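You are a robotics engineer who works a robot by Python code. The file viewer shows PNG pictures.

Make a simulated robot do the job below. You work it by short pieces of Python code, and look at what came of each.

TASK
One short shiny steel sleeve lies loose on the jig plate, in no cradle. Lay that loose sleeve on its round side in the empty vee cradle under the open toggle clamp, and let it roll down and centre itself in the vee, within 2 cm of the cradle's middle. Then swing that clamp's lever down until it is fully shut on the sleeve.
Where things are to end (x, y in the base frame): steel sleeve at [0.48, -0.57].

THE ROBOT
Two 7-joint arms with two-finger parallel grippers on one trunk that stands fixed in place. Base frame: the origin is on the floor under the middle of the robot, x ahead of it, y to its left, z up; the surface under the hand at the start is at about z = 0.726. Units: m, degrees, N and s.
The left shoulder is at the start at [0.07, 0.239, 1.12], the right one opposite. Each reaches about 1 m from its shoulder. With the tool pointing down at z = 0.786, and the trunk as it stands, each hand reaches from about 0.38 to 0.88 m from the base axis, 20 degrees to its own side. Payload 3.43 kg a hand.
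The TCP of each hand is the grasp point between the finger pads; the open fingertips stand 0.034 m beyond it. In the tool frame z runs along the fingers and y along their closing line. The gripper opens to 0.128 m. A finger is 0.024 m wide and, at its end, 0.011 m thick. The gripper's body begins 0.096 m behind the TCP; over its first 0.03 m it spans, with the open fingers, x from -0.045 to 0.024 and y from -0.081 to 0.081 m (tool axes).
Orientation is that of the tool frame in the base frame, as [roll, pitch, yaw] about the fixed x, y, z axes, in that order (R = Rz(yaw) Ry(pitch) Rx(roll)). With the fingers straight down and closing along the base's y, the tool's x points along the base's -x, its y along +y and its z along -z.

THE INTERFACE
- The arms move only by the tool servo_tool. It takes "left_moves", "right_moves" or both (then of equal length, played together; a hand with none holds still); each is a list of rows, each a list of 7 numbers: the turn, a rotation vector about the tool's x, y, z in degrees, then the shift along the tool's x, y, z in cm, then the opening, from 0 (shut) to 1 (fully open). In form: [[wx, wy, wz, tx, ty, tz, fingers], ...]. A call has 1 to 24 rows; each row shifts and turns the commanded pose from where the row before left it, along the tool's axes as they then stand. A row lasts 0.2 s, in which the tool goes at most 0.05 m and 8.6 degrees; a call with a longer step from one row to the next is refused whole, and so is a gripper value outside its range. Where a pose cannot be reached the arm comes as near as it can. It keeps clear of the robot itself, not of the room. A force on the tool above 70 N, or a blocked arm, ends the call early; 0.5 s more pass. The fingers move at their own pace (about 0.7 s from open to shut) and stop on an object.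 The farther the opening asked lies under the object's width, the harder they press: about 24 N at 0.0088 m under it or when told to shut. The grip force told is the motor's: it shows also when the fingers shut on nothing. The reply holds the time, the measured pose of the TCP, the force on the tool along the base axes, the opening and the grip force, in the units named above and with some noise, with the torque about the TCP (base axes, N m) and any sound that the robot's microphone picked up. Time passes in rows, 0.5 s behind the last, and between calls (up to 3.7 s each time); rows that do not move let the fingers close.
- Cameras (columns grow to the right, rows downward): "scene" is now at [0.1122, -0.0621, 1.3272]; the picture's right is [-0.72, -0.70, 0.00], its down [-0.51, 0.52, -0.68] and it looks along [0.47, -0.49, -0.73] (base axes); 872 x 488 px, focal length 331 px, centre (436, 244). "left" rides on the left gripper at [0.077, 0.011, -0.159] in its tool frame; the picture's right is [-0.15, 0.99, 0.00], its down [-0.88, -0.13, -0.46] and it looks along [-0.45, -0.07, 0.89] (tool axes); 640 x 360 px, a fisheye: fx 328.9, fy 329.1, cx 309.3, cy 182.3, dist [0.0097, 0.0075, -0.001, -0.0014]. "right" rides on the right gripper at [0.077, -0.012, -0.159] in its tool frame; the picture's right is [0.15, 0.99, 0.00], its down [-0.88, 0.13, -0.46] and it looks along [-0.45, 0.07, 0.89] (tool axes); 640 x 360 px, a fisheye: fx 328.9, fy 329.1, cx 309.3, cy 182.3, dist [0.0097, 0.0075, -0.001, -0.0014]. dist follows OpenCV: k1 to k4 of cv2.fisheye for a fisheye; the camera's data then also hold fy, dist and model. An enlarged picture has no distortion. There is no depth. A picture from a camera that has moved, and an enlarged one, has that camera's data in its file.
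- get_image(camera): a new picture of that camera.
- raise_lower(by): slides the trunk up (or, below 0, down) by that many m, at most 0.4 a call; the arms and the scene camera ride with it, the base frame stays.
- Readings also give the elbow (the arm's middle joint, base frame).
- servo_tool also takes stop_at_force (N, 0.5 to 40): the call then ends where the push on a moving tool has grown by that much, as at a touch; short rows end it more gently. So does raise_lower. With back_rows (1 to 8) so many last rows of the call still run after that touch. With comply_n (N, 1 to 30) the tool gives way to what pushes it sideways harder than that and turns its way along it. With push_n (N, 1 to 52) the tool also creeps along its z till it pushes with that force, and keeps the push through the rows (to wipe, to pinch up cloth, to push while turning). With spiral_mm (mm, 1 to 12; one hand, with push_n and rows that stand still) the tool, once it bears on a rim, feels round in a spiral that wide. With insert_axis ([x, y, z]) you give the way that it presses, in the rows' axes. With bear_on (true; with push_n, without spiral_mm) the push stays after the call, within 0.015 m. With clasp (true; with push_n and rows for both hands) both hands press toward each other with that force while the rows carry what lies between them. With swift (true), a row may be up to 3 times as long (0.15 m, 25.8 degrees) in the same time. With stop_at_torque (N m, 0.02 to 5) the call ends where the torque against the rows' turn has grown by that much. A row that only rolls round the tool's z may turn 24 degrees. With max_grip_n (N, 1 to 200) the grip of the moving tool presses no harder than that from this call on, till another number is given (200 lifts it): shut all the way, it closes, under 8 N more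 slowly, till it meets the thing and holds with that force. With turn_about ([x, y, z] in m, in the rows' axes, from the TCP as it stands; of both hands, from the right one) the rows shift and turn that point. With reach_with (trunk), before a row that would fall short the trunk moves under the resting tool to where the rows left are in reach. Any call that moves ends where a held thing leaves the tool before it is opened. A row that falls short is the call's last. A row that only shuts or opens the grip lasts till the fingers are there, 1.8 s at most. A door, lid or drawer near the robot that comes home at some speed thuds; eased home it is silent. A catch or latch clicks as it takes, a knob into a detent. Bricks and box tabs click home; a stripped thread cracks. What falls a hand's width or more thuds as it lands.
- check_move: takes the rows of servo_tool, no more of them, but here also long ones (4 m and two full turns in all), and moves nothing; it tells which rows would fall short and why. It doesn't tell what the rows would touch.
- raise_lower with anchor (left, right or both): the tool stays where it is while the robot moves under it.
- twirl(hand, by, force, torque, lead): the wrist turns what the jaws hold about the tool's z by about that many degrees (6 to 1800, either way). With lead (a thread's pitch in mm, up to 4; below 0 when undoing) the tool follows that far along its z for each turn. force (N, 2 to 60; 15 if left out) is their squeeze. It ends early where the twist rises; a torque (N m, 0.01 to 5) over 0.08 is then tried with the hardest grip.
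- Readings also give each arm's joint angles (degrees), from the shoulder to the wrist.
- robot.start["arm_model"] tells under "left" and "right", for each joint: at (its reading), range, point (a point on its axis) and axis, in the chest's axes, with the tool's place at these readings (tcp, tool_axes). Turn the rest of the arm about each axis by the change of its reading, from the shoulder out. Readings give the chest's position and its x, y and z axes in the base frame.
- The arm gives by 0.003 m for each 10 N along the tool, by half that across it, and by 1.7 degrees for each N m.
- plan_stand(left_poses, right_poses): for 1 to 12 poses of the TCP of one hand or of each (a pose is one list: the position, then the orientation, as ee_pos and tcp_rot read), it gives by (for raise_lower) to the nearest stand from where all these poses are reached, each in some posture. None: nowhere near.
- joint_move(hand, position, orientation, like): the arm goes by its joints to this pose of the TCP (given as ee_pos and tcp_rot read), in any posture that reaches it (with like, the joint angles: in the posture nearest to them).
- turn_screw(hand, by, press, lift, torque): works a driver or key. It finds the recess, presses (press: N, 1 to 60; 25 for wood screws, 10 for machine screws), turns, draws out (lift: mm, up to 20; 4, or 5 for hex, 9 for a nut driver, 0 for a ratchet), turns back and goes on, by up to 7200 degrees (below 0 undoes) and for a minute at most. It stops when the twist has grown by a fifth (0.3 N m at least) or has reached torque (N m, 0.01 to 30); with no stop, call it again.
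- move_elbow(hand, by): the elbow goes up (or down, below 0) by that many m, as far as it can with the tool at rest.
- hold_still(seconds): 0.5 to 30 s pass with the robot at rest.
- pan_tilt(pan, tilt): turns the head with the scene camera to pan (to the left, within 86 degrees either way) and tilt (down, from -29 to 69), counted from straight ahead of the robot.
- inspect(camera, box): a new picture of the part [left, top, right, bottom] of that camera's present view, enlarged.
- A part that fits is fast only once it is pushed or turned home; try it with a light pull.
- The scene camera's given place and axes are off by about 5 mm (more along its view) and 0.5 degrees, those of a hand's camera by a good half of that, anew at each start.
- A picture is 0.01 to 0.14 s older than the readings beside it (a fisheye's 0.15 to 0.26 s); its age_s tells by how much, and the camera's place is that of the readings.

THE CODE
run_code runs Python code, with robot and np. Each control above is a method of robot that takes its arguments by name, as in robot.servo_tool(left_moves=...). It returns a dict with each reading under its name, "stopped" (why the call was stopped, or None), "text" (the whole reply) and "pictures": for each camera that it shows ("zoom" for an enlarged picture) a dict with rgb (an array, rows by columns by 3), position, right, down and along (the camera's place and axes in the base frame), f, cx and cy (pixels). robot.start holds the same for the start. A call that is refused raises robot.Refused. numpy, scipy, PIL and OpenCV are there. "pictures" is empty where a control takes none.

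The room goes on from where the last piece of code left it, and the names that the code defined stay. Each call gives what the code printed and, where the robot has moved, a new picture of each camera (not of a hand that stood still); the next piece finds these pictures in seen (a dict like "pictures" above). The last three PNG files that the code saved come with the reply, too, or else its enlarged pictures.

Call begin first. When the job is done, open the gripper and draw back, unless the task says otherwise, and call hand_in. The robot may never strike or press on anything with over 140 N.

Request:
begin()

```text
The code runs in /workdir/runs/start0.
t: 0.0
left_ee_pos: [0.5991, -0.1065, 1.1238]
left_tcp_rot: [180.0, -0.2, 179.9]
left_ft_force: [0.5, 0.1, -0.1]
left_moment: [0.01, -0.02, 0.0]
left_finger_gap: 0.1278
left_finger_force: 0.0
left_joint angles: [101.5, -4.0, -66.3, 67.8, 92.4, -115.3, 74.7]
left_elbow: [0.4834, 0.1782, 1.2164]
right_ee_pos: [0.4126, -0.4393, 1.021]
right_tcp_rot: [179.9, -0.1, -180.0]
right_ft_force: [-0.4, -0.1, 0.0]
right_moment: [-0.01, 0.01, -0.02]
right_finger_gap: 0.128
right_finger_force: 0.0
right_joint angles: [74.8, 76.4, -46.4, 125.6, 104.5, -115.2, 51.0]
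right_elbow: [0.1959, -0.6489, 1.1095]
trunk travel left (down, up): [-0.6, 0.34]
chest position: [0.004, -0.0014, 1.1182]
chest axes: [[1.0, -0.0002, -0.0037], [0.0002, 1.0, 0.0023], [0.0037, -0.0023, 1.0]]
head pan, tilt: [-45.8, 46.8]
at 0 s; pictures: scene, right, left
```

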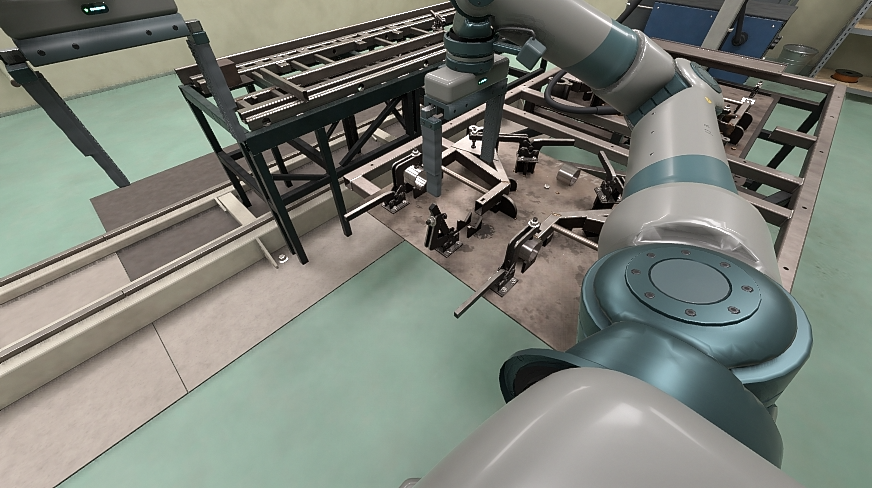

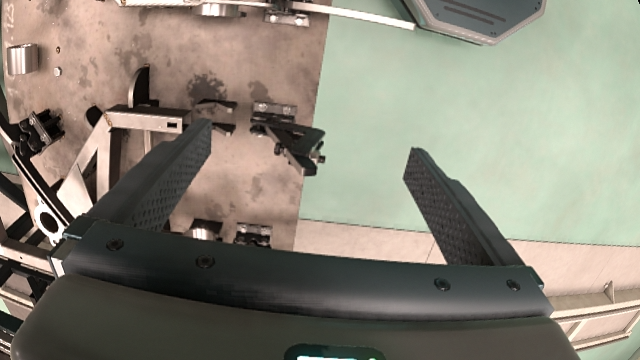

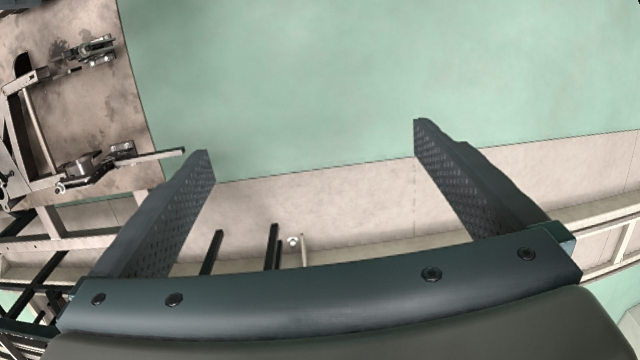

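```python
print(robot.start.keys())
for k,v in robot.start['pictures'].items():
    print(k, {a:b for a,b in v.items() if a!='rgb'})
r=robot.inspect(camera='scene', box=[400,170,540,290])
r2=robot.inspect(camera='scene', box=[490,120,630,240])
r3=robot.inspect(camera='right', box=[170,70,350,190])
print(r['text']); print(r3['text'])
```

```text
dict_keys(['stopped', 'text', 't', 'left_ee_pos', 'left_tcp_rot', 'left_ft_force', 'left_moment', 'left_finger_gap', 'left_finger_force', 'left_joint angles', 'left_elbow', 'right_ee_pos', 'right_tcp_rot', 'right_ft_force', 'right_moment', 'right_finger_gap', 'right_finger_force', 'right_joint angles', 'right_elbow', 'trunk travel left (down, up)', 'chest position', 'chest axes', 'head pan, tilt', 'pictures', 'arm_model'])
scene {'position': array([ 0.1122, -0.0621,  1.3272]), 'right': array([-0.7176, -0.6965,  0.0011]), 'down': array([-0.5104,  0.5249, -0.6812]), 'along': array([ 0.4738, -0.4893, -0.7321]), 'f': 331.1, 'cx': 436.0, 'cy': 244.0, 'age_s': 0.029}
right {'position': array([ 0.3374, -0.4503,  1.1784]), 'right': array([-0.1462,  0.9892,  0.002 ]), 'down': array([0.8815, 0.1294, 0.4541]), 'along': array([ 0.449 ,  0.0683, -0.8909]), 'f': 328.9, 'cx': 309.3, 'cy': 182.3, 'fy': 329.1, 'dist': array([ 0.0097,  0.0075, -0.001 , -0.0014]), 'model': 'fisheye', 'age_s': 0.198}
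left {'position': array([ 0.523 , -0.0958,  1.2825]), 'right': array([0.1463, 0.9893, 0.0011]), 'down': array([ 0.8815, -0.1309,  0.4538]), 'along': array([ 0.4489, -0.0655, -0.8912]), 'f': 328.9, 'cx': 309.3, 'cy': 182.3, 'fy': 329.1, 'dist': array([ 0.0097,  0.0075, -0.001 , -0.0014]), 'model': 'fisheye', 'age_s': 0.249}
4.07 times; it has an f, cx and cy of its own
3.26 times; it has an f, cx and cy of its own
at 0 s; pictures: 002_zoom.png, 003_zoom.png, 004_zoom.png
```

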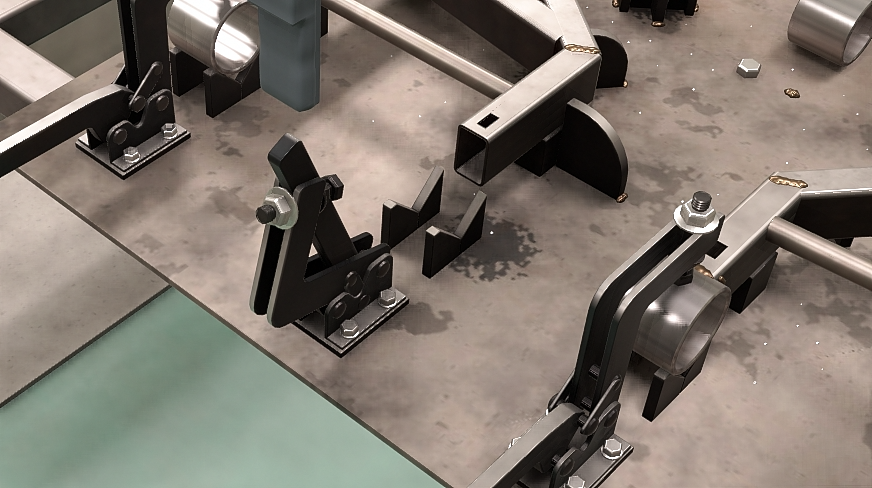

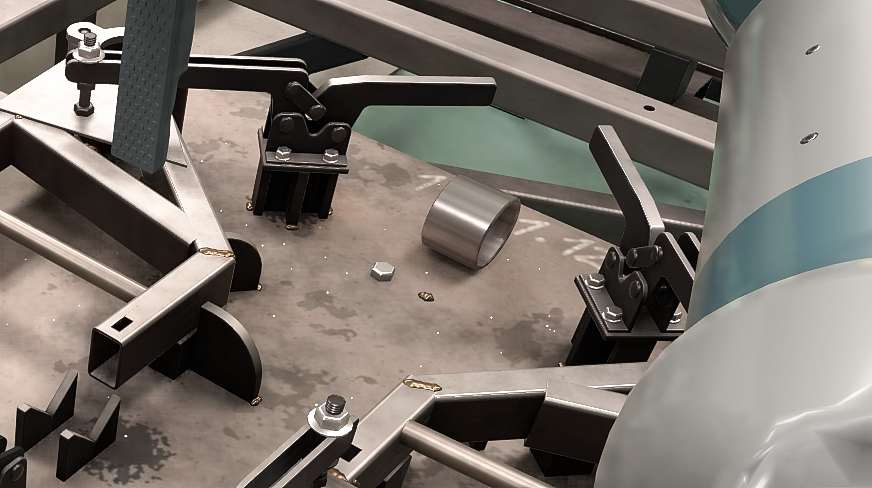

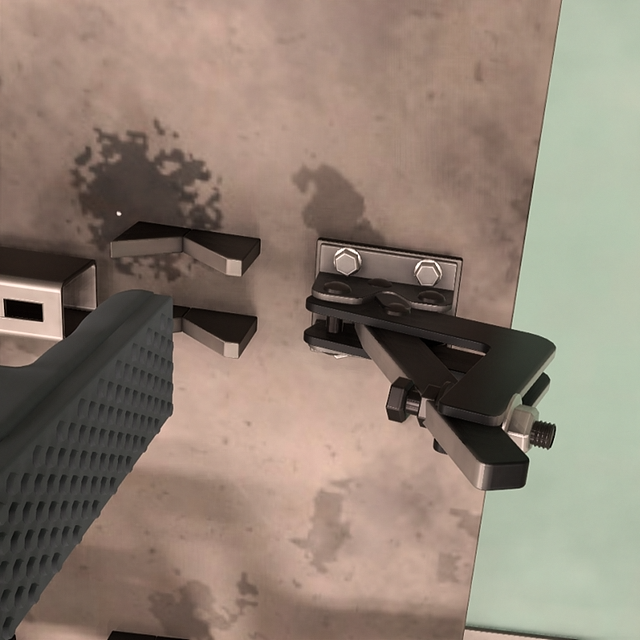

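```python
import cv2
from scipy.spatial.transform import Rotation as Rot
from PIL import Image
np.set_printoptions(precision=4, suppress=True)
def ray(p,u,v):
    if p.get('model')=='fisheye':
        K=np.array([[p['f'],0,p['cx']],[0,p['fy'],p['cy']],[0,0,1.]])
        x,y=cv2.fisheye.undistortPoints(np.array([[[u,v]]],float),K,np.array(p['dist'],float))[0,0]
    else:
        x=(u-p['cx'])/p['f']; y=(v-p['cy'])/p.get('fy',p['f'])
    d=np.array(p['along'])+x*np.array(p['right'])+y*np.array(p['down'])
    return np.array(p['position']), d/np.linalg.norm(d)
def onz(p,u,v,z=0.726):
    o,d=ray(p,u,v); return o+d*(z-o[2])/d[2]
def onx(p,u,v,x):
    o,d=ray(p,u,v); return o+d*(x-o[0])/d[0]
def ony(p,u,v,y):
    o,d=ray(p,u,v); return o+d*(y-o[1])/d[1]
def tri(*obs):
    A=np.zeros((3,3));b=np.zeros(3);rs=[]
    for p,u,v in obs:
        o,d=ray(p,u,v);M=np.eye(3)-np.outer(d,d);A+=M;b+=M@o;rs.append((o,M))
    X=np.linalg.solve(A,b)
    return X,[round(float(np.linalg.norm(M@(X-o))),4) for o,M in rs]
def proj(p,X):
    d=np.array(X)-np.array(p['position'])
    c=np.array([d@p['right'],d@p['down'],d@p['along']])
    if p.get('model')=='fisheye':
        K=np.array([[p['f'],0,p['cx']],[0,p['fy'],p['cy']],[0,0,1.]])
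        return cv2.fisheye.distortPoints(np.array([[c[:2]/c[2]]]),K,np.array(p['dist'],float))[0,0]
    return np.array([p['cx']+p['f']*c[0]/c[2],p['cy']+p.get('fy',p['f'])*c[1]/c[2]])
zs1=r['pictures']['zoom'];zs2=r2['pictures']['zoom'];zr1=r3['pictures']['zoom']
for z in (zs1,zs2,zr1): print({a:b for a,b in z.items() if a!='rgb'})
print('bolt A',tri((zs1,388,295),(zr1,346,262)))
print('bolt B',tri((zs1,350,328),(zr1,428,271)))
print('handle tip',tri((zs1,284,147),(zr1,502,477)))
print('spindle end',tri((zs1,264,214),(zr1,552,436)))
print('vee near top +y',tri((zs1,432,232),(zr1,234,267)))
print('vee far top +y',tri((zs1,390,208),(zr1,233,349)))
print('vee near bottom',tri((zs1,456,234),(zr1,183,245)))
print('vee near base corner', tri((zs1,430,277),(zr1,260,238)))
print('sleeve', onz(zs2,470,222,0.755), tri((zs2,470,222),(robot.start['pictures']['right'],22,59)))
print('nut', onz(zs2,382,270,0.73), tri((zs2,382,270),(robot.start['pictures']['right'],57,71)))
print(robot.start['arm_model'])
```

```text
{'position': array([ 0.1122, -0.0621,  1.3272]), 'right': array([-0.7176, -0.6965,  0.0011]), 'down': array([-0.5104,  0.5249, -0.6812]), 'along': array([ 0.4738, -0.4893, -0.7321]), 'f': 1346.6, 'cx': 297.7, 'cy': 300.9, 'age_s': 0.029}
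{'position': array([ 0.1122, -0.0621,  1.3272]), 'right': array([-0.7176, -0.6965,  0.0011]), 'down': array([-0.5104,  0.5249, -0.6812]), 'along': array([ 0.4738, -0.4893, -0.7321]), 'f': 1346.6, 'cx': -68.3, 'cy': 504.3, 'age_s': 0.029}
{'position': array([ 0.3374, -0.4503,  1.1784]), 'right': array([-0.1462,  0.9892,  0.002 ]), 'down': array([0.8815, 0.1294, 0.4541]), 'along': array([ 0.449 ,  0.0683, -0.8909]), 'f': 1070.6, 'cx': 501.6, 'cy': 508.8, 'age_s': 0.198}
bolt A (array([ 0.456 , -0.4962,  0.7397]), [0.0011, 0.0011])
bolt B (array([ 0.4556, -0.4624,  0.7374]), [0.0012, 0.0012])
handle tip (array([ 0.4758, -0.4289,  0.8846]), [0.0011, 0.0011])
spindle end (array([ 0.4742, -0.4122,  0.8509]), [0.001, 0.001])
vee near top +y (array([ 0.4583, -0.537 ,  0.7622]), [0.0011, 0.0011])
vee far top +y (array([ 0.4925, -0.537 ,  0.7598]), [0.0006, 0.0006])
vee near bottom (array([ 0.4576, -0.5615,  0.744 ]), [0.0012, 0.0012])
vee near base corner (array([ 0.454 , -0.5337,  0.7289]), [0.001, 0.001])
sleeve [ 0.3978 -0.915   0.755 ] (array([ 0.3955, -0.9074,  0.7599]), [0.0002, 0.0002])
nut [ 0.4264 -0.8544  0.73  ] (array([ 0.4207, -0.8422,  0.7399]), [0.0009, 0.0009])
{'left': {'at': [101.51, -3.96, -66.29, 67.77, 92.41, -115.28, 74.69], 'range': [[-66.0, 170.0], [-23.0, 147.0], [-147.0, 147.0], [2.0, 144.0], [-164.0, 164.0], [-115.0, 115.0], [-172.0, 172.0]], 'point': [[0.0658, 0.1659, 0.0002], [0.0658, 0.242, 0.0], [0.1914, 0.2332, 0.0261], [0.4796, 0.1828, 0.0995], [0.5364, 0.0983, 0.1473], [0.5905, -0.101, 0.246], [0.5909, -0.1012, 0.191]], 'axis': [[0.0, -1.0, 0.0023], [-0.2032, 0.0023, 0.9791], [-0.9768, 0.0686, -0.2029], [0.1588, -0.4033, -0.9012], [-0.2365, 0.8707, -0.4313], [-0.9644, -0.2644, -0.0049], [-0.006, 0.0032, 1.0]], 'slides': [False, False, False, False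, False, False, False], 'tcp': [0.5919, -0.1018, 0.01], 'tool_axes': [[-1.0, -0.0004, -0.006], [-0.0004, 1.0, -0.0032], [0.006, -0.0032, -1.0]]}, 'right': {'at': [74.8, 76.38, -46.45, 125.56, 104.46, -115.23, 51.01], 'range': [[-66.0, 170.0], [-23.0, 147.0], [-147.0, 147.0], [2.0, 144.0], [-164.0, 164.0], [-115.0, 115.0], [-172.0, 172.0]], 'point': [[0.0658, -0.1607, 0.001], [0.0658, -0.2369, 0.0012], [0.0951, -0.3618, -0.0064], [0.1913, -0.6477, -0.0082], [0.2747, -0.5943, 0.0454], [0.4043, -0.4329, 0.1431], [0.4046, -0.4331, 0.0881]], 'axis': [[0.0, -1.0, 0.0023], [-0.2587, -0.0022, -0.966], [0.2275, -0.972, -0.0587], [-0.4594, -0.1603, 0.8736], [0.5662, 0.705, 0.4271], [0.7774, -0.629, 0.0075], [0.0064, -0.004, -1.0]], 'slides': [False, False, False, False, False, False, False], 'tcp': [0.4058, -0.4339, -0.0928], 'tool_axes': [[-1.0, -0.0002, -0.0064], [-0.0002, 1.0, -0.004], [0.0064, -0.004, -1.0]]}}
at 0 s; pictures: none, as the robot has not moved
```

```python
state={'last':robot.start}
def upd(r):
    state['last']=r; return r
def pose(hand='right',r=None):
    r=r or state['last']
    return np.array(r[hand+'_ee_pos'],float), Rot.from_euler('xyz',r[hand+'_tcp_rot'],degrees=True)
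def RR(yaw=0,tiltx=0,tilty=0):
    # base orientation: fingers down, closing along y; then yaw about z, then tilt about base x / y
    R0=Rot.from_euler('xyz',[180,0,180],degrees=True)
    return Rot.from_euler('y',tilty,degrees=True)*Rot.from_euler('x',tiltx,degrees=True)*Rot.from_euler('z',yaw,degrees=True)*R0
def rows_path(p0,R0,wps,grip,step=0.03,rstep=6):
    rows=[];p,R=p0,R0
    for (p1,R1) in wps:
        p1=np.array(p1,float); R1=R if R1 is None else R1
        rv=(R.inv()*R1).as_rotvec()
        n=int(max(1,np.ceil(np.linalg.norm(p1-p)/step),np.ceil(np.degrees(np.linalg.norm(rv))/rstep)))
        dp=(p1-p)/n
        for i in range(n):
            t=R.inv().apply(dp)*100
            rows.append(list(np.degrees(rv/n))+list(t)+[grip])
            R=R*Rot.from_rotvec(rv/n); p=p+dp
    return [[float(x) for x in r] for r in rows]
def brief(r,hand='right'):
    print('t',r['t'],'pos',r[hand+'_ee_pos'],'rot',r[hand+'_tcp_rot'],'F',r[hand+'_ft_force'],'M',r[hand+'_moment'],'gap',r[hand+'_finger_gap'],'gf',r[hand+'_finger_force'],'\n  J',r[hand+'_joint angles'],'elb',r[hand+'_elbow'],'stopped',r['stopped'])
    ex=[l for l in r['text'].split('\n') if not any(l.startswith(s) for s in('t:','left_','right_','trunk','chest','head'))]
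    if ex: print('  ',ex)
def go(p,R=None,grip=1.0,hand='right',step=0.03,rstep=6,check=False,**kw):
    p0,R0=pose(hand)
    rows=rows_path(p0,R0,[(p,R)],grip,step,rstep)
    if check:
        c=robot.check_move(**{hand+'_moves':rows[:24]}); print(c['text']); return c
    for i in range(0,len(rows),24):
        r=upd(robot.servo_tool(**{hand+'_moves':rows[i:i+24]},**kw))
        if r['stopped']: break
    brief(r,hand); return r
go([0.40,-0.80,1.0],RR(),check=True)
go([0.40,-0.80,1.0],RR())
```

```text
every row is in reach
t 4.0 pos [0.3998, -0.7992, 1.001] rot [179.8, -0.1, -180.0] F [-0.4, 0.7, 0.5] M [-0.03, -0.02, 0.03] gap 0.128 gf 0.0 
  J [65.3, 89.5, -44.2, 73.0, 83.3, -110.0, -17.7] elb [0.1049, -0.6673, 1.1287] stopped None
   ["right joints allow a turn about the tool's z of: [190.0, -150.0]"]
at 4 s; pictures: scene, right
```

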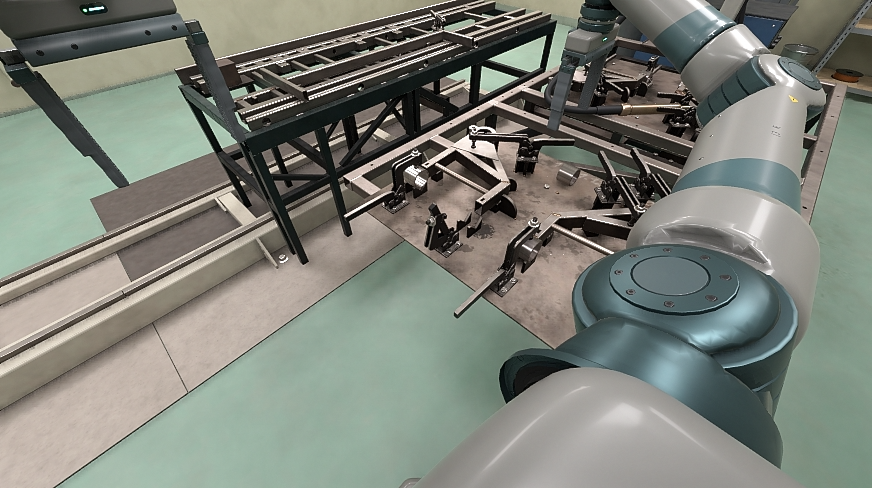

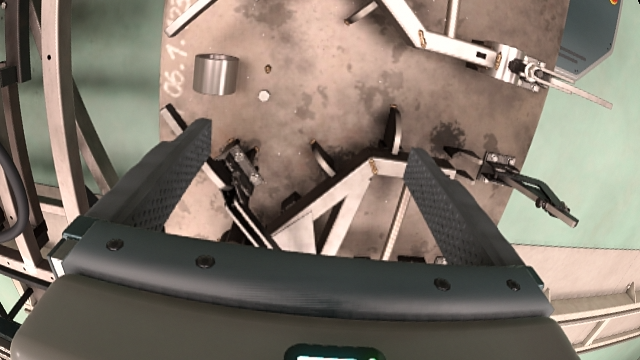

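```python
def zoom(cam,box):
    return robot.inspect(camera=cam,box=box)['pictures']['zoom']
za=zoom('right',[160,20,290,130])
zb=zoom('right',[430,110,600,240])
zc=zoom('right',[470,20,630,130])
```

```text
at 4 s; pictures: 008_zoom.png, 009_zoom.png, 010_zoom.png
```

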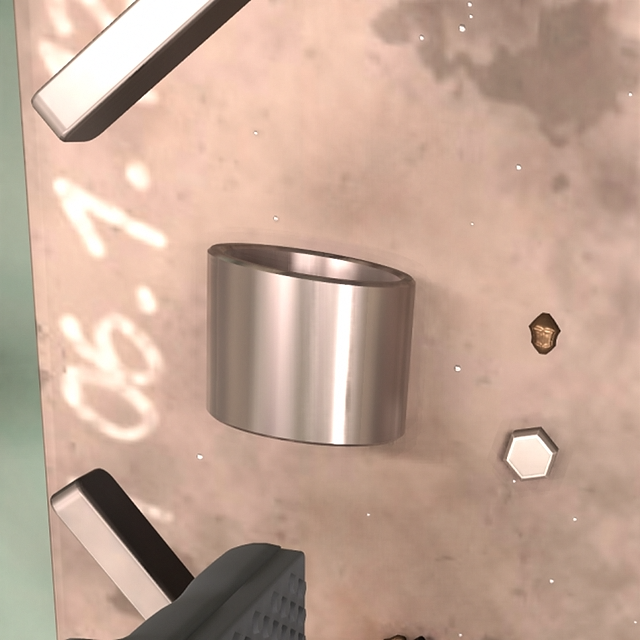

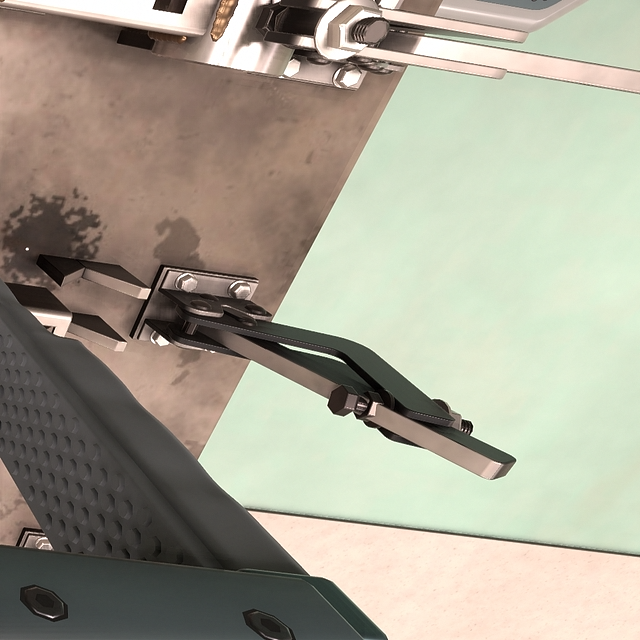

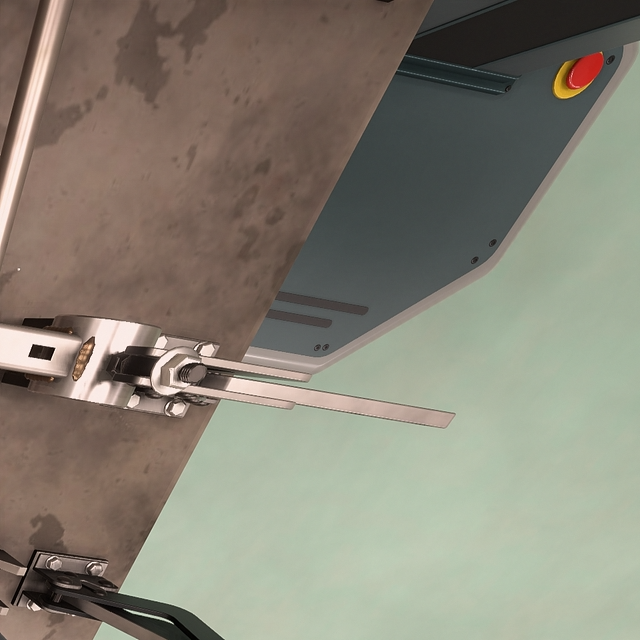

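```python
for z in (0.753,0.756):
    P=[onz(za,*q,z) for q in [(209,250),(207,408),(415,282),(405,436)]]
    print(z,P, np.mean(P,0))
    a=(P[1]-P[0]+P[3]-P[2])/2; print('axis',a,np.degrees(np.arctan2(a[1],a[0])),'w',np.linalg.norm(P[2]-P[0]),np.linalg.norm(P[3]-P[1]))
print('nut',tri((za,530,453),(zs2,382,268)))
print('spatter',tri((za,545,332),(zs2,426,296)))
print('handle1 tip',tri((za,50,112),(zs2,603,126)))
print('handle2 tip',tri((za,65,490),(zs2,493,82)))
print('bolt A',tri((zs1,388,295),(zr1,346,262),(zb,186,280)))
print('bolt B',tri((zs1,350,328),(zr1,428,271),(zb,241,288)))
print('handle tip',tri((zs1,284,147),(zr1,502,477),(zb,503,469)))
print('pad',tri((zs1,335,187),(zr1,396,400),(zb,342,401)))
print('vee near top +y',tri((zs1,432,232),(zr1,234,267),(zb,146,293)))
print('vee far top +y',tri((zs1,390,208),(zr1,233,349),(zb,121,346)))
print('vee near bottom',tri((zs1,456,234),(zr1,183,245),(zb,83,275)))
```

```text
0.753 [array([ 0.3744, -0.9462,  0.753 ]), array([ 0.4178, -0.9477,  0.753 ]), array([ 0.3744, -0.8892,  0.753 ]), array([ 0.4174, -0.8901,  0.753 ])] [ 0.396  -0.9183  0.753 ]
axis [ 0.0432 -0.0012  0.    ] -1.655825170899753 w 0.05701566593803419 0.057576249403767335
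0.756 [array([ 0.3741, -0.9452,  0.756 ]), array([ 0.4171, -0.9467,  0.756 ]), array([ 0.374 , -0.8886,  0.756 ]), array([ 0.4167, -0.8895,  0.756 ])] [ 0.3955 -0.9175  0.756 ]
axis [ 0.0429 -0.0012  0.    ] -1.655825170899769 w 0.05659540304414216 0.05715185444501724
nut (array([ 0.4244, -0.855 ,  0.731 ]), [0.0026, 0.0026])
spatter (array([ 0.3877, -0.8541,  0.7269]), [0.0018, 0.0018])
handle1 tip (array([ 0.3436, -0.9482,  0.8413]), [0.0022, 0.0022])
handle2 tip (array([ 0.4249, -0.952 ,  0.8389]), [0.0027, 0.0027])
bolt A (array([ 0.4565, -0.4983,  0.7348]), [0.003, 0.0011, 0.003])
bolt B (array([ 0.4557, -0.4635,  0.7345]), [0.0024, 0.0006, 0.0021])
handle tip (array([ 0.4754, -0.4291,  0.8836]), [0.002, 0.0002, 0.0019])
pad (array([ 0.4749, -0.4663,  0.8335]), [0.001, 0.0004, 0.0011])
vee near top +y (array([ 0.4581, -0.5376,  0.7609]), [0.0019, 0.0004, 0.0015])
vee far top +y (array([ 0.4925, -0.5374,  0.7589]), [0.001, 0.0002, 0.0008])
vee near bottom (array([ 0.4591, -0.5641,  0.7392]), [0.0021, 0.0014, 0.0012])
at 4 s; pictures: none, as the robot has not moved
```

```python
for q in [(51,498),(85,473),(140,622),(168,600),(97,468),(195,580)]: print('h2',q,onz(za,*q,0.84))
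for q in [(31,98),(65,138),(140,0),(215,0)]: print('h1',q,onz(za,*q,0.84))
go([0.44,-0.66,1.0],RR())
zd=zoom('right',[300,40,480,190])
ze=zoom('scene',[440,180,530,250])
```

```text
h2 (51, 498) [ 0.4243 -0.9553  0.84  ]
h2 (85, 473) [ 0.4171 -0.947   0.84  ]
h2 (140, 622) [ 0.4524 -0.9358  0.84  ]
h2 (168, 600) [ 0.4457 -0.9288  0.84  ]
h2 (97, 468) [ 0.4155 -0.9441  0.84  ]
h2 (195, 580) [ 0.4396 -0.9221  0.84  ]
h1 (31, 98) [ 0.3395 -0.9532  0.84  ]
h1 (65, 138) [ 0.3461 -0.9467  0.84  ]
h1 (140, 0) [ 0.3183 -0.9299  0.84  ]
h1 (215, 0) [ 0.3161 -0.9148  0.84  ]
t 5.6 pos [0.4372, -0.6604, 1.0009] rot [-179.6, 0.2, -180.0] F [-0.3, 0.3, 0.3] M [-0.03, -0.02, -0.01] gap 0.128 gf 0.0 
  J [63.4, 87.7, -43.2, 95.8, 90.4, -110.0, 7.8] elb [0.1143, -0.6659, 1.1235] stopped None
   ["right joints allow a turn about the tool's z of: [160.0, -180.0]"]
at 6 s; pictures: scene, right, 012_zoom.png, 013_zoom.png
```

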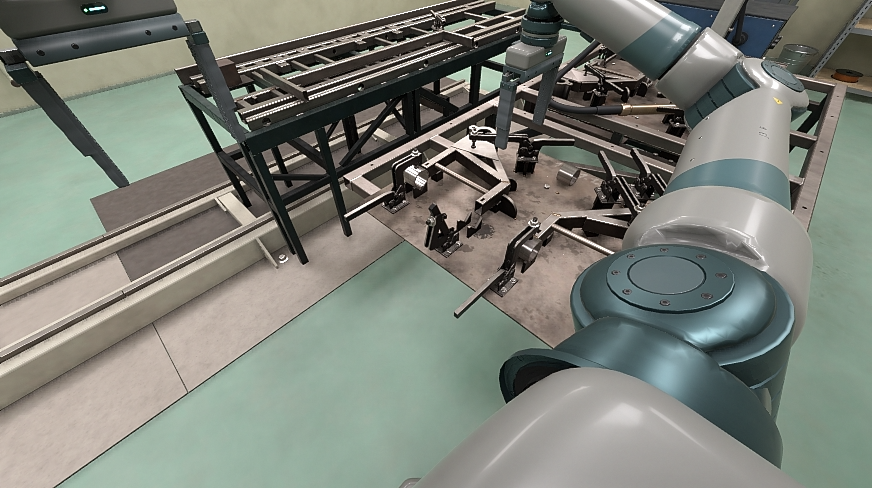

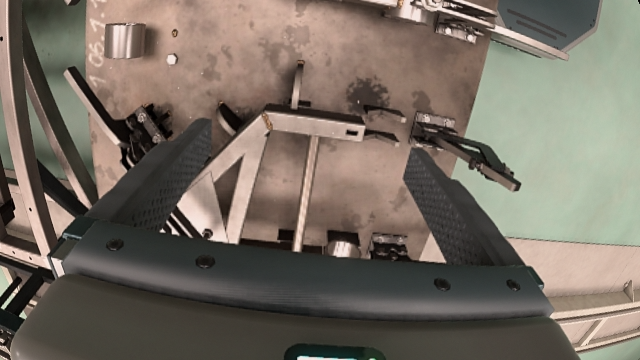

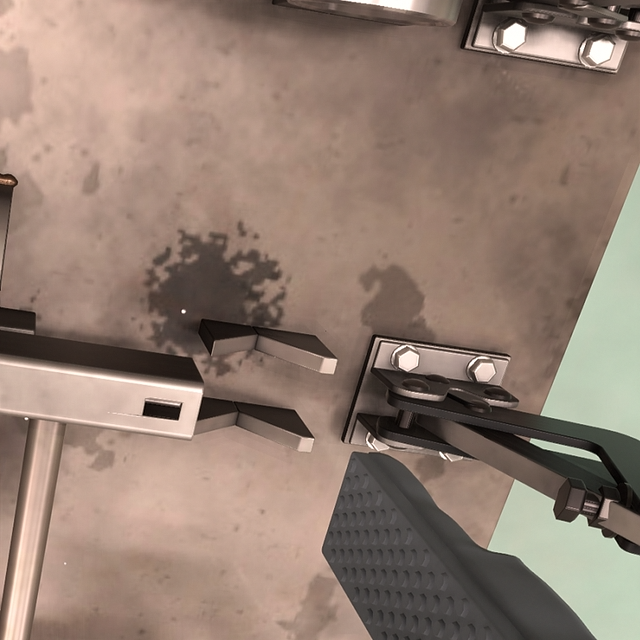

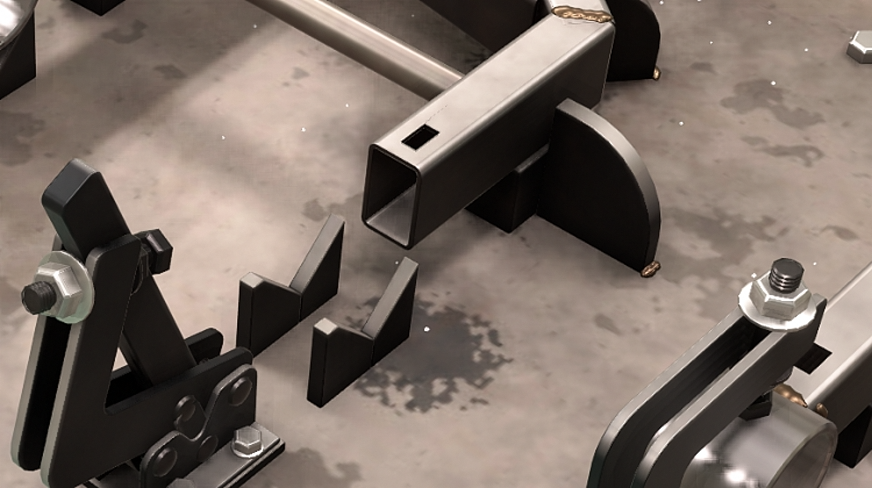

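```python
print('tube near top',tri((ze,419,168),(zd,202,383),(zr1,95,262)))
print('tube far top',tri((ze,371,145),(zd,192,440)))
print('tube near bot',tri((ze,410,249),(zd,197,354)))
print('vee near +y flat',tri((ze,326,326),(zd,329,366),(zr1,234,267),(zb,146,293)))
print('vee far +y flat',tri((ze,251,279),(zd,306,444),(zr1,233,349),(zb,121,346)))
print('vee near -y flat',tri((ze,411,261),(zd,213,348)))
print('vee near bottom',tri((ze,367,336),(zd,257,342),(zr1,183,245),(zb,83,275)))
print('vee far bottom',tri((ze,294,289),(zd,236,419)))
print('hand-only: near +y',tri((zd,329,366),(zr1,234,267),(zb,146,293)))
print('hand-only: far +y',tri((zd,306,444),(zr1,233,349),(zb,121,346)))
print('hand-only: near bottom',tri((zd,257,342),(zr1,183,245),(zb,83,275)))
print('hand-only: boltA',tri((zd,405,358),(zr1,346,262),(zb,186,280)))
print('hand-only: boltB',tri((zd,482,369),(zr1,428,271),(zb,241,288)))
print('hand-only: tube',tri((zd,202,383),(zr1,95,262)))
p1=seen['right']
print('h2 tip',tri((za,51,498),(p1,64,71)))
zf=zoom('right',[40,10,200,170])
```

```text
tube near top (array([ 0.4604, -0.5878,  0.7957]), [0.0062, 0.0052, 0.0098])
tube far top (array([ 0.4859, -0.5912,  0.7965]), [0.001, 0.001])
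tube near bot (array([ 0.4618, -0.5897,  0.7625]), [0.0015, 0.0015])
vee near +y flat (array([ 0.4575, -0.5374,  0.7622]), [0.0017, 0.0011, 0.0002, 0.0019])
vee far +y flat (array([ 0.4921, -0.5373,  0.7613]), [0.0025, 0.0012, 0.0007, 0.0021])
vee near -y flat (array([ 0.4577, -0.5842,  0.7632]), [0.0009, 0.0009])
vee near bottom (array([ 0.4582, -0.5632,  0.7391]), [0.0012, 0.0018, 0.0003, 0.0017])
vee far bottom (array([ 0.4925, -0.5624,  0.7412]), [0.001, 0.001])
hand-only: near +y (array([ 0.4573, -0.5372,  0.7609]), [0.0013, 0.0006, 0.0011])
hand-only: far +y (array([ 0.492 , -0.5368,  0.7591]), [0.0014, 0.0005, 0.001])
hand-only: near bottom (array([ 0.4582, -0.563 ,  0.7378]), [0.0018, 0.0006, 0.0013])
hand-only: boltA (array([ 0.4559, -0.4967,  0.7324]), [0.0019, 0.0013, 0.002])
hand-only: boltB (array([ 0.4552, -0.4624,  0.7334]), [0.0018, 0.0007, 0.0015])
hand-only: tube (array([ 0.4647, -0.588 ,  0.7721]), [0.0042, 0.0042])
h2 tip (array([ 0.4261, -0.9593,  0.8298]), [0.0013, 0.0013])
at 6 s; pictures: 015_zoom.png
```

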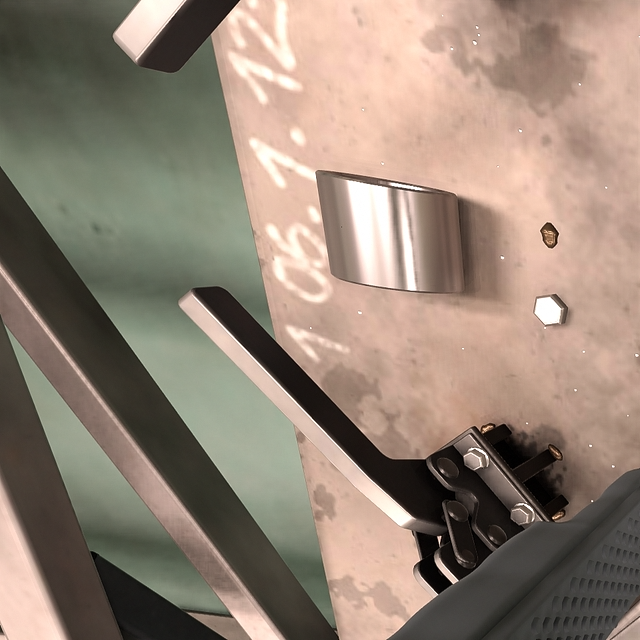

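```python
print('h2 tip',tri((za,51,498),(zf,178,302)), tri((za,80,475),(zf,192,288)))
print('nut',tri((za,530,453),(zf,549,310)),'spatter',tri((za,545,332),(zf,549,235)))
def Rg(yaw,tilt): return Rot.from_euler('z',yaw,degrees=True)*RR(90,tilt)
S=np.array([0.3957,-0.918,0.7545])
Rp=Rg(-1.7,-15); az=Rp.apply([0,0,1])
hov=S-az*0.19
print(hov,az)
go(hov,Rp,grip=0.55,check=True)
go(hov,Rp,grip=0.55)
```

```text
h2 tip (array([ 0.4273, -0.9597,  0.8301]), [0.0, 0.0]) (array([ 0.4208, -0.9525,  0.8301]), [0.0002, 0.0002])
nut (array([ 0.4245, -0.8568,  0.7188]), [0.0002, 0.0002]) spatter (array([ 0.3874, -0.8557,  0.7157]), [0.0001, 0.0001])
[ 0.3972 -0.8688  0.938 ] [-0.0077 -0.2587 -0.9659]
every row is in reach
t 9.4 pos [0.3992, -0.8675, 0.9381] rot [-179.9, -15.1, -91.7] F [0.6, 0.1, 0.2] M [-0.02, 0.03, 0.03] gap 0.0714 gf 0.0 
  J [54.4, 92.3, -48.3, 74.0, 75.1, -91.7, -107.2] elb [0.0888, -0.67, 1.1334] stopped None
   ["right joints allow a turn about the tool's z of: [280.0, -60.0]"]
at 9 s; pictures: scene, right
```

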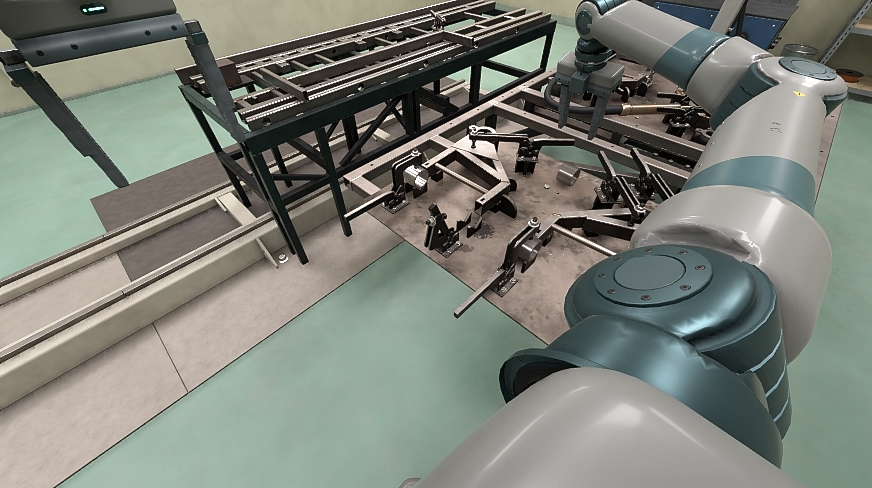

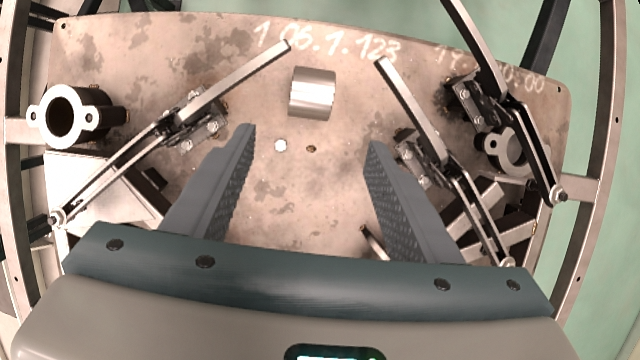

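```python
zg=zoom('right',[260,30,400,170])
```

```text
at 9 s; pictures: 019_zoom.png
```

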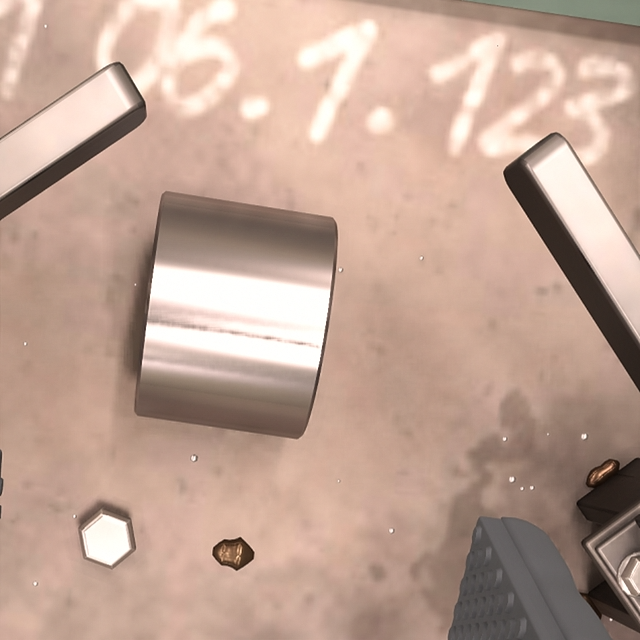

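```python
print('nut',tri((za,530,453),(zf,549,310),(zg,106,539)),'spatter',tri((za,545,332),(zf,549,235),(zg,233,553)))
print('speck',tri((za,457,369),(zf,502,258),(zg,194,458)))
for z in (0.745,0.75,0.7545):
    P=[onz(zg,*q,z) for q in [(337,218),(162,191),(302,439),(134,414)]]
    a=(P[1]-P[0]+P[3]-P[2])/2; print(z,np.mean(P,0),'axis',a,np.degrees(np.arctan2(a[1],a[0])),'w',np.linalg.norm(P[2]-P[0]),np.linalg.norm(P[3]-P[1]))
    P=[onz(za,*q,z) for q in [(209,250),(207,408),(415,282),(405,436)]];print('   za',np.mean(P,0))
print(tri((zg,234,315),(za,309,344),(zf,392,232)))
```

```text
nut (array([ 0.4245, -0.8572,  0.7178]), [0.0004, 0.0001, 0.0003]) spatter (array([ 0.3874, -0.8565,  0.7136]), [0.0007, 0.0001, 0.0007])
speck (array([ 0.4022, -0.8827,  0.7135]), [0.0008, 0.0003, 0.001])
0.745 [ 0.3955 -0.9217  0.745 ] axis [ 0.0454 -0.0014  0.    ] -1.7255430546835218 w 0.056825708426334325 0.05656768097191857
   za [ 0.3974 -0.9204  0.745 ]
0.75 [ 0.3957 -0.9214  0.75  ] axis [ 0.0448 -0.0013  0.    ] -1.725543054683541 w 0.0560496129821069 0.05579510953007323
   za [ 0.3965 -0.9191  0.75  ]
0.7545 [ 0.3959 -0.9211  0.7545] axis [ 0.0442 -0.0013  0.    ] -1.7255430546834931 w 0.05535112708230228 0.05509979523241227
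   za [ 0.3957 -0.9179  0.7545]
(array([ 0.3961, -0.9218,  0.7427]), [0.0009, 0.0013, 0.0005])
at 9 s; pictures: none, as the robot has not moved
```

```python
S=np.array([0.396,-0.9218,0.7435])
go(S-az*0.13,Rp,grip=0.5,step=0.02)
go(S-az*0.075,Rp,grip=0.5,step=0.01,stop_at_force=8)
```

```text
t 10.8 pos [0.3969, -0.8865, 0.8687] rot [-180.0, -15.0, -91.6] F [-0.8, -0.8, 0.5] M [0.01, -0.01, 0.0] gap 0.0641 gf 0.1 
  J [48.8, 91.3, -53.5, 69.4, 78.2, -80.7, -108.4] elb [0.0938, -0.6698, 1.1225] stopped None
   ["right joints allow a turn about the tool's z of: [280.0, -60.0]"]
t 13.4 pos [0.3966, -0.903, 0.8167] rot [180.0, -14.9, -91.7] F [-0.6, -0.4, 0.4] M [-0.02, -0.01, 0.0] gap 0.0641 gf 0.1 
  J [45.0, 88.7, -56.1, 64.0, 79.8, -73.8, -110.4] elb [0.1076, -0.6681, 1.1078] stopped None
   ["right joints allow a turn about the tool's z of: [280.0, -60.0]"]
at 13 s; pictures: scene, right
```

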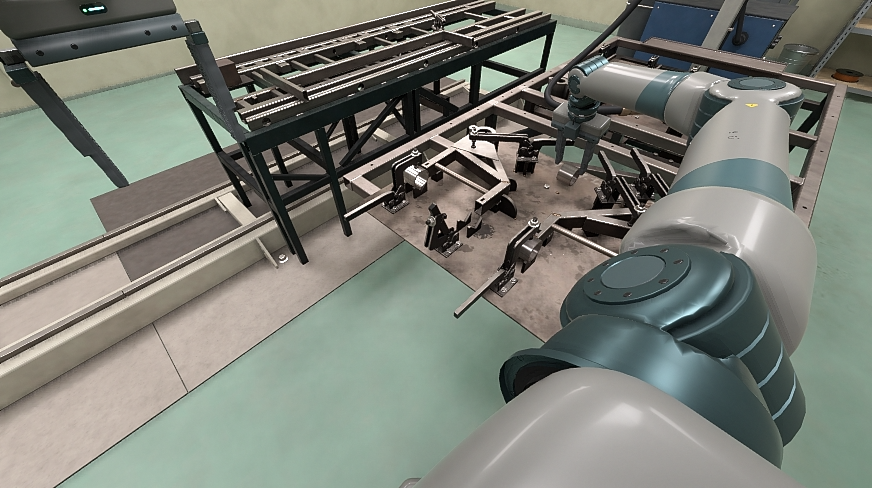

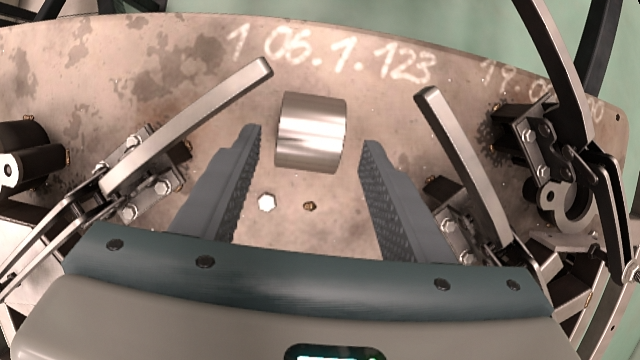

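```python
p=seen['right']
P=[onz(p,*q,0.7435) for q in [(284,91),(346,101),(273,165),(338,174)]]; print(np.mean(P,0),P)
go(S-az*0.029,Rp,grip=0.5,step=0.01,stop_at_force=6)
zh=zoom('scene',[530,110,640,210])
```

```text
[ 0.3939 -0.9223  0.7435] [array([ 0.4168, -0.9512,  0.7435]), array([ 0.3703, -0.9492,  0.7435]), array([ 0.4192, -0.8953,  0.7435]), array([ 0.3694, -0.8936,  0.7435])]
t 15.7 pos [0.395, -0.9156, 0.7707] rot [180.0, -14.9, -91.7] F [-0.5, 0.0, 0.0] M [0.02, 0.04, 0.0] gap 0.0641 gf 0.1 
  J [42.1, 85.3, -57.3, 58.1, 80.8, -68.8, -112.8] elb [0.1232, -0.6658, 1.0842] stopped None
   ["right joints allow a turn about the tool's z of: [280.0, -50.0]"]
at 16 s; pictures: scene, right, 024_zoom.png
```

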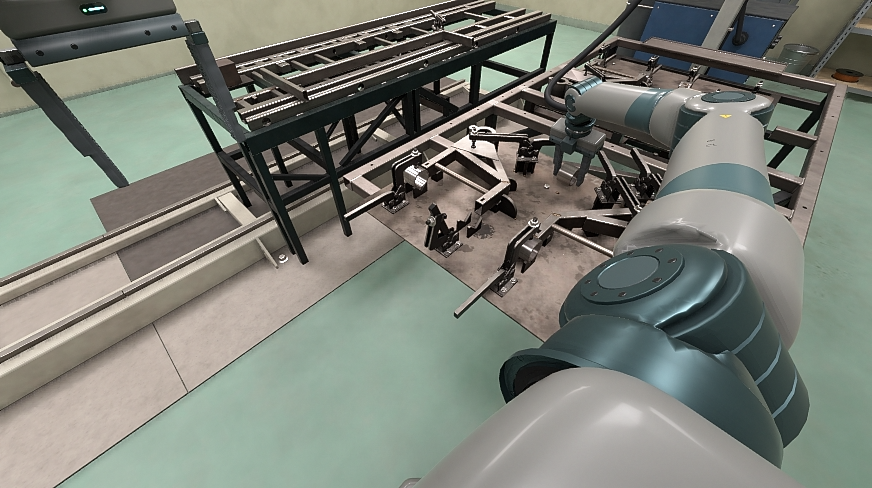

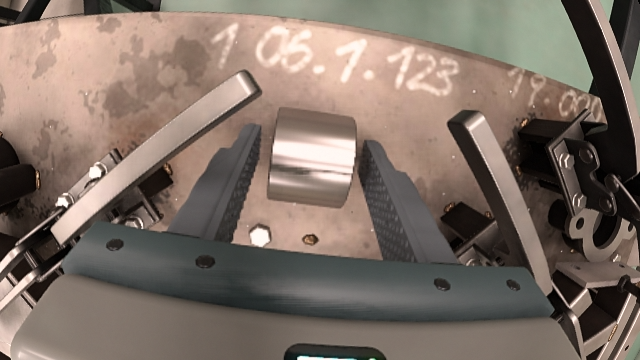

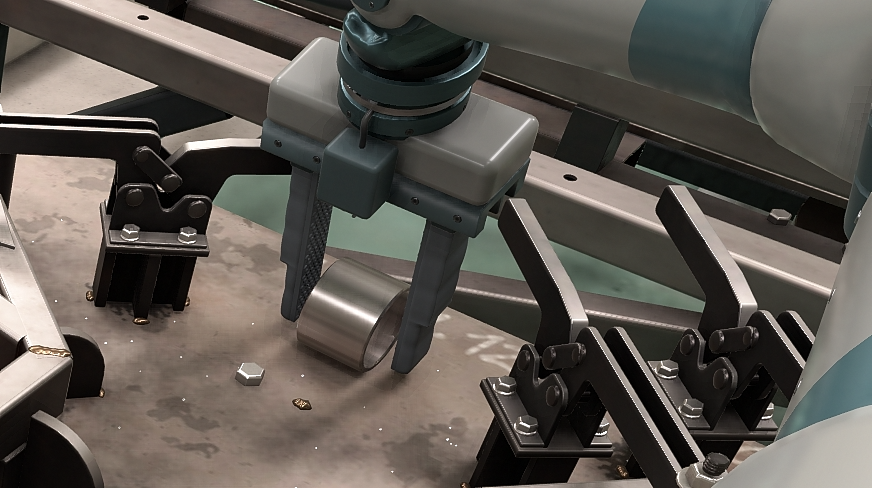

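```python
r=upd(robot.servo_tool(right_moves=[[0,0,0,0,0,0,0.0]]*3,max_grip_n=24)); brief(r)
r=upd(robot.hold_still(seconds=0.6)); brief(r)
zh=zoom('scene',[530,110,640,210])
```

```text
t 16.7 pos [0.3953, -0.9159, 0.7704] rot [179.8, -14.8, -91.6] F [-0.6, 1.4, 2.0] M [0.01, -0.05, 0.01] gap 0.0439 gf 23.7 
  J [42.3, 84.9, -57.2, 57.4, 80.7, -69.2, -113.3] elb [0.1275, -0.6653, 1.0828] stopped None
   ["right joints allow a turn about the tool's z of: [280.0, -50.0]"]
t 17.3 pos [0.3953, -0.9159, 0.7704] rot [179.8, -14.8, -91.6] F [-1.4, 0.9, 1.7] M [0.03, -0.02, 0.05] gap 0.044 gf 23.8 
  J [42.4, 84.9, -57.2, 57.4, 80.7, -69.2, -113.3] elb [0.1275, -0.6653, 1.0828] stopped None
at 17 s; pictures: scene, right, 028_zoom.png
```

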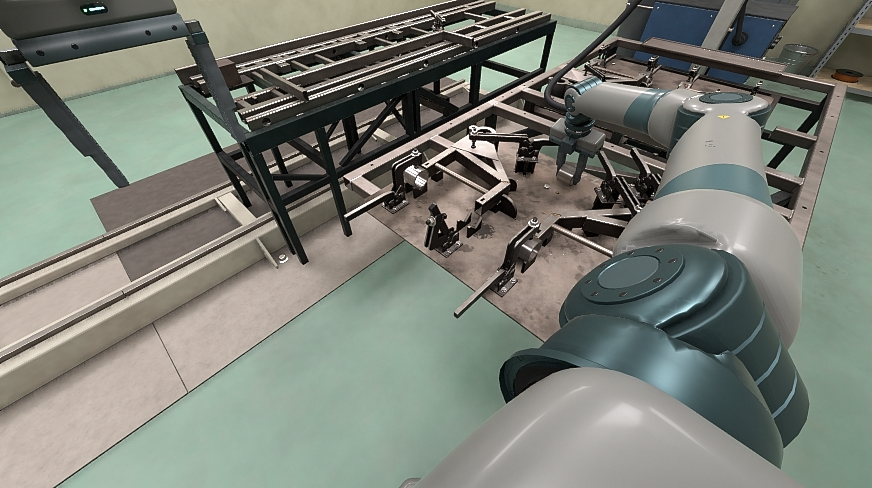

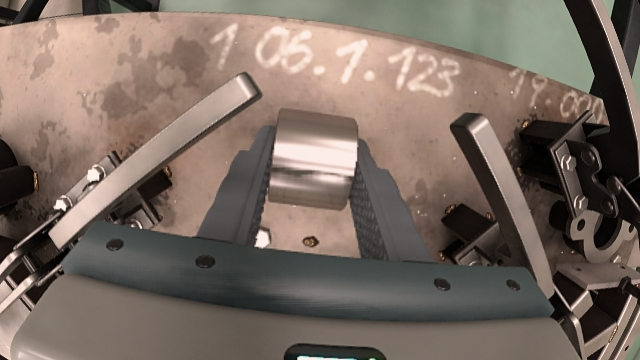

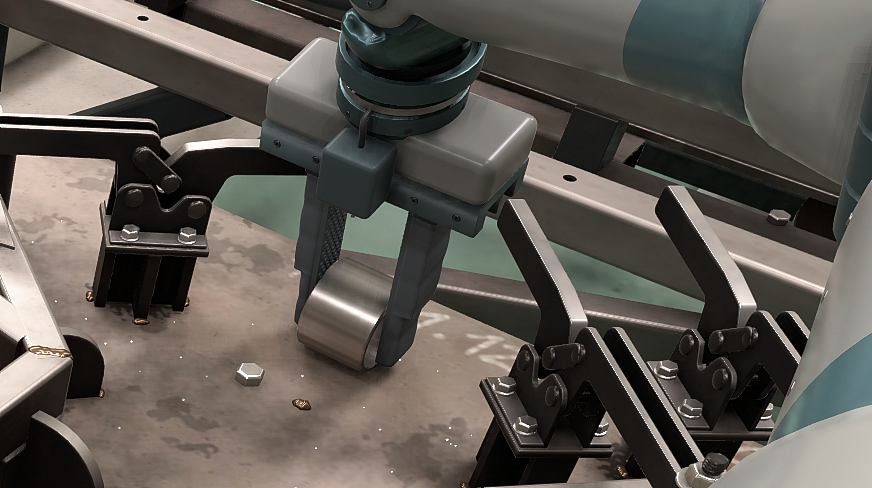

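```python
p0,R0=pose()
go(p0-az*0.03,Rp,grip=0.0,step=0.008)
r=upd(robot.hold_still(seconds=0.8)); brief(r)
go(p0-az*0.17,Rp,grip=0.0,step=0.02)
```

```text
t 18.7 pos [0.396, -0.9073, 0.7992] rot [-179.9, -15.1, -91.6] F [0.1, -0.4, -2.8] M [-0.01, -0.04, -0.05] gap 0.044 gf 24.2 
  J [43.2, 87.7, -56.1, 62.2, 80.1, -71.6, -110.9] elb [0.1118, -0.6639, 1.1021] stopped None
   ["right joints allow a turn about the tool's z of: [280.0, -60.0]"]
t 19.5 pos [0.3958, -0.9071, 0.7994] rot [-179.9, -15.1, -91.6] F [0.1, -0.3, -2.7] M [0.0, 0.02, -0.02] gap 0.044 gf 24.1 
  J [43.2, 87.8, -56.1, 62.3, 80.1, -71.6, -110.9] elb [0.1118, -0.6639, 1.1021] stopped None
t 21.5 pos [0.3976, -0.8713, 0.9342] rot [-180.0, -15.2, -92.1] F [-0.1, -0.1, -3.0] M [0.02, -0.03, -0.03] gap 0.044 gf 24.4 
  J [51.1, 92.3, -45.7, 73.1, 75.3, -90.9, -107.3] elb [0.0895, -0.6678, 1.1327] stopped None
   ["right joints allow a turn about the tool's z of: [280.0, -60.0]"]
at 21 s; pictures: scene, right
```

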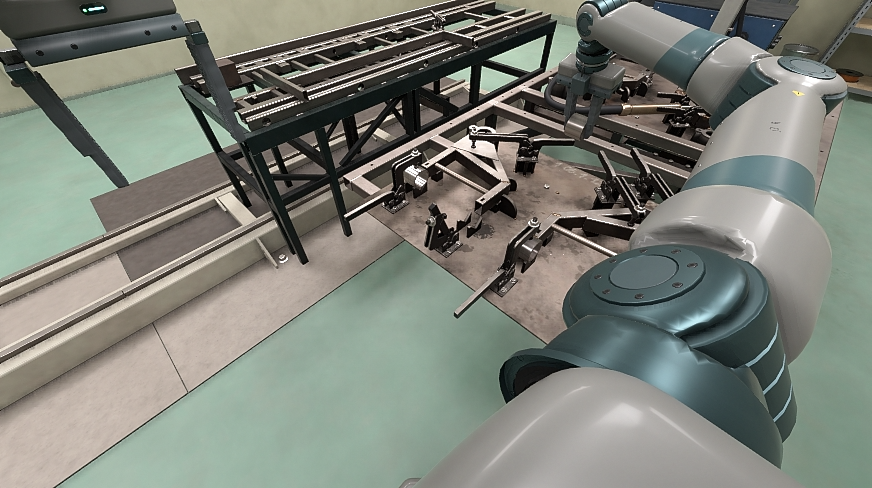

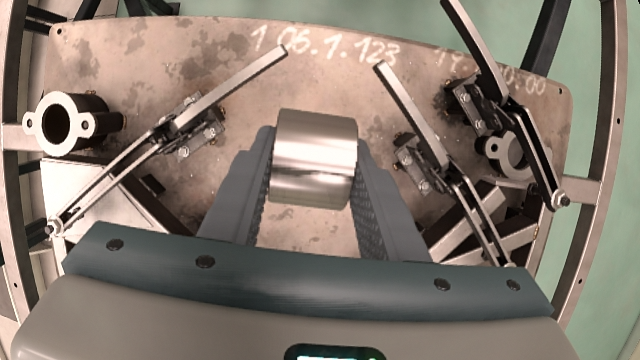

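```python
Rc=Rg(0.7,0)
go([0.475,-0.60,0.935],Rc,grip=0.0,check=True)
go([0.475,-0.60,0.935],Rc,grip=0.0,step=0.02)
zi=zoom('right',[230,60,400,250])
```

```text
every row is in reach
t 25.0 pos [0.4737, -0.6003, 0.9363] rot [179.9, 0.1, -89.2] F [0.2, 0.1, -2.3] M [-0.02, 0.02, -0.03] gap 0.044 gf 24.0 
  J [52.9, 82.4, -40.2, 101.5, 88.0, -103.4, -73.9] elb [0.1453, -0.6618, 1.0984] stopped None
   ["right joints allow a turn about the tool's z of: [240.0, -90.0]"]
at 25 s; pictures: scene, right, 036_zoom.png
```

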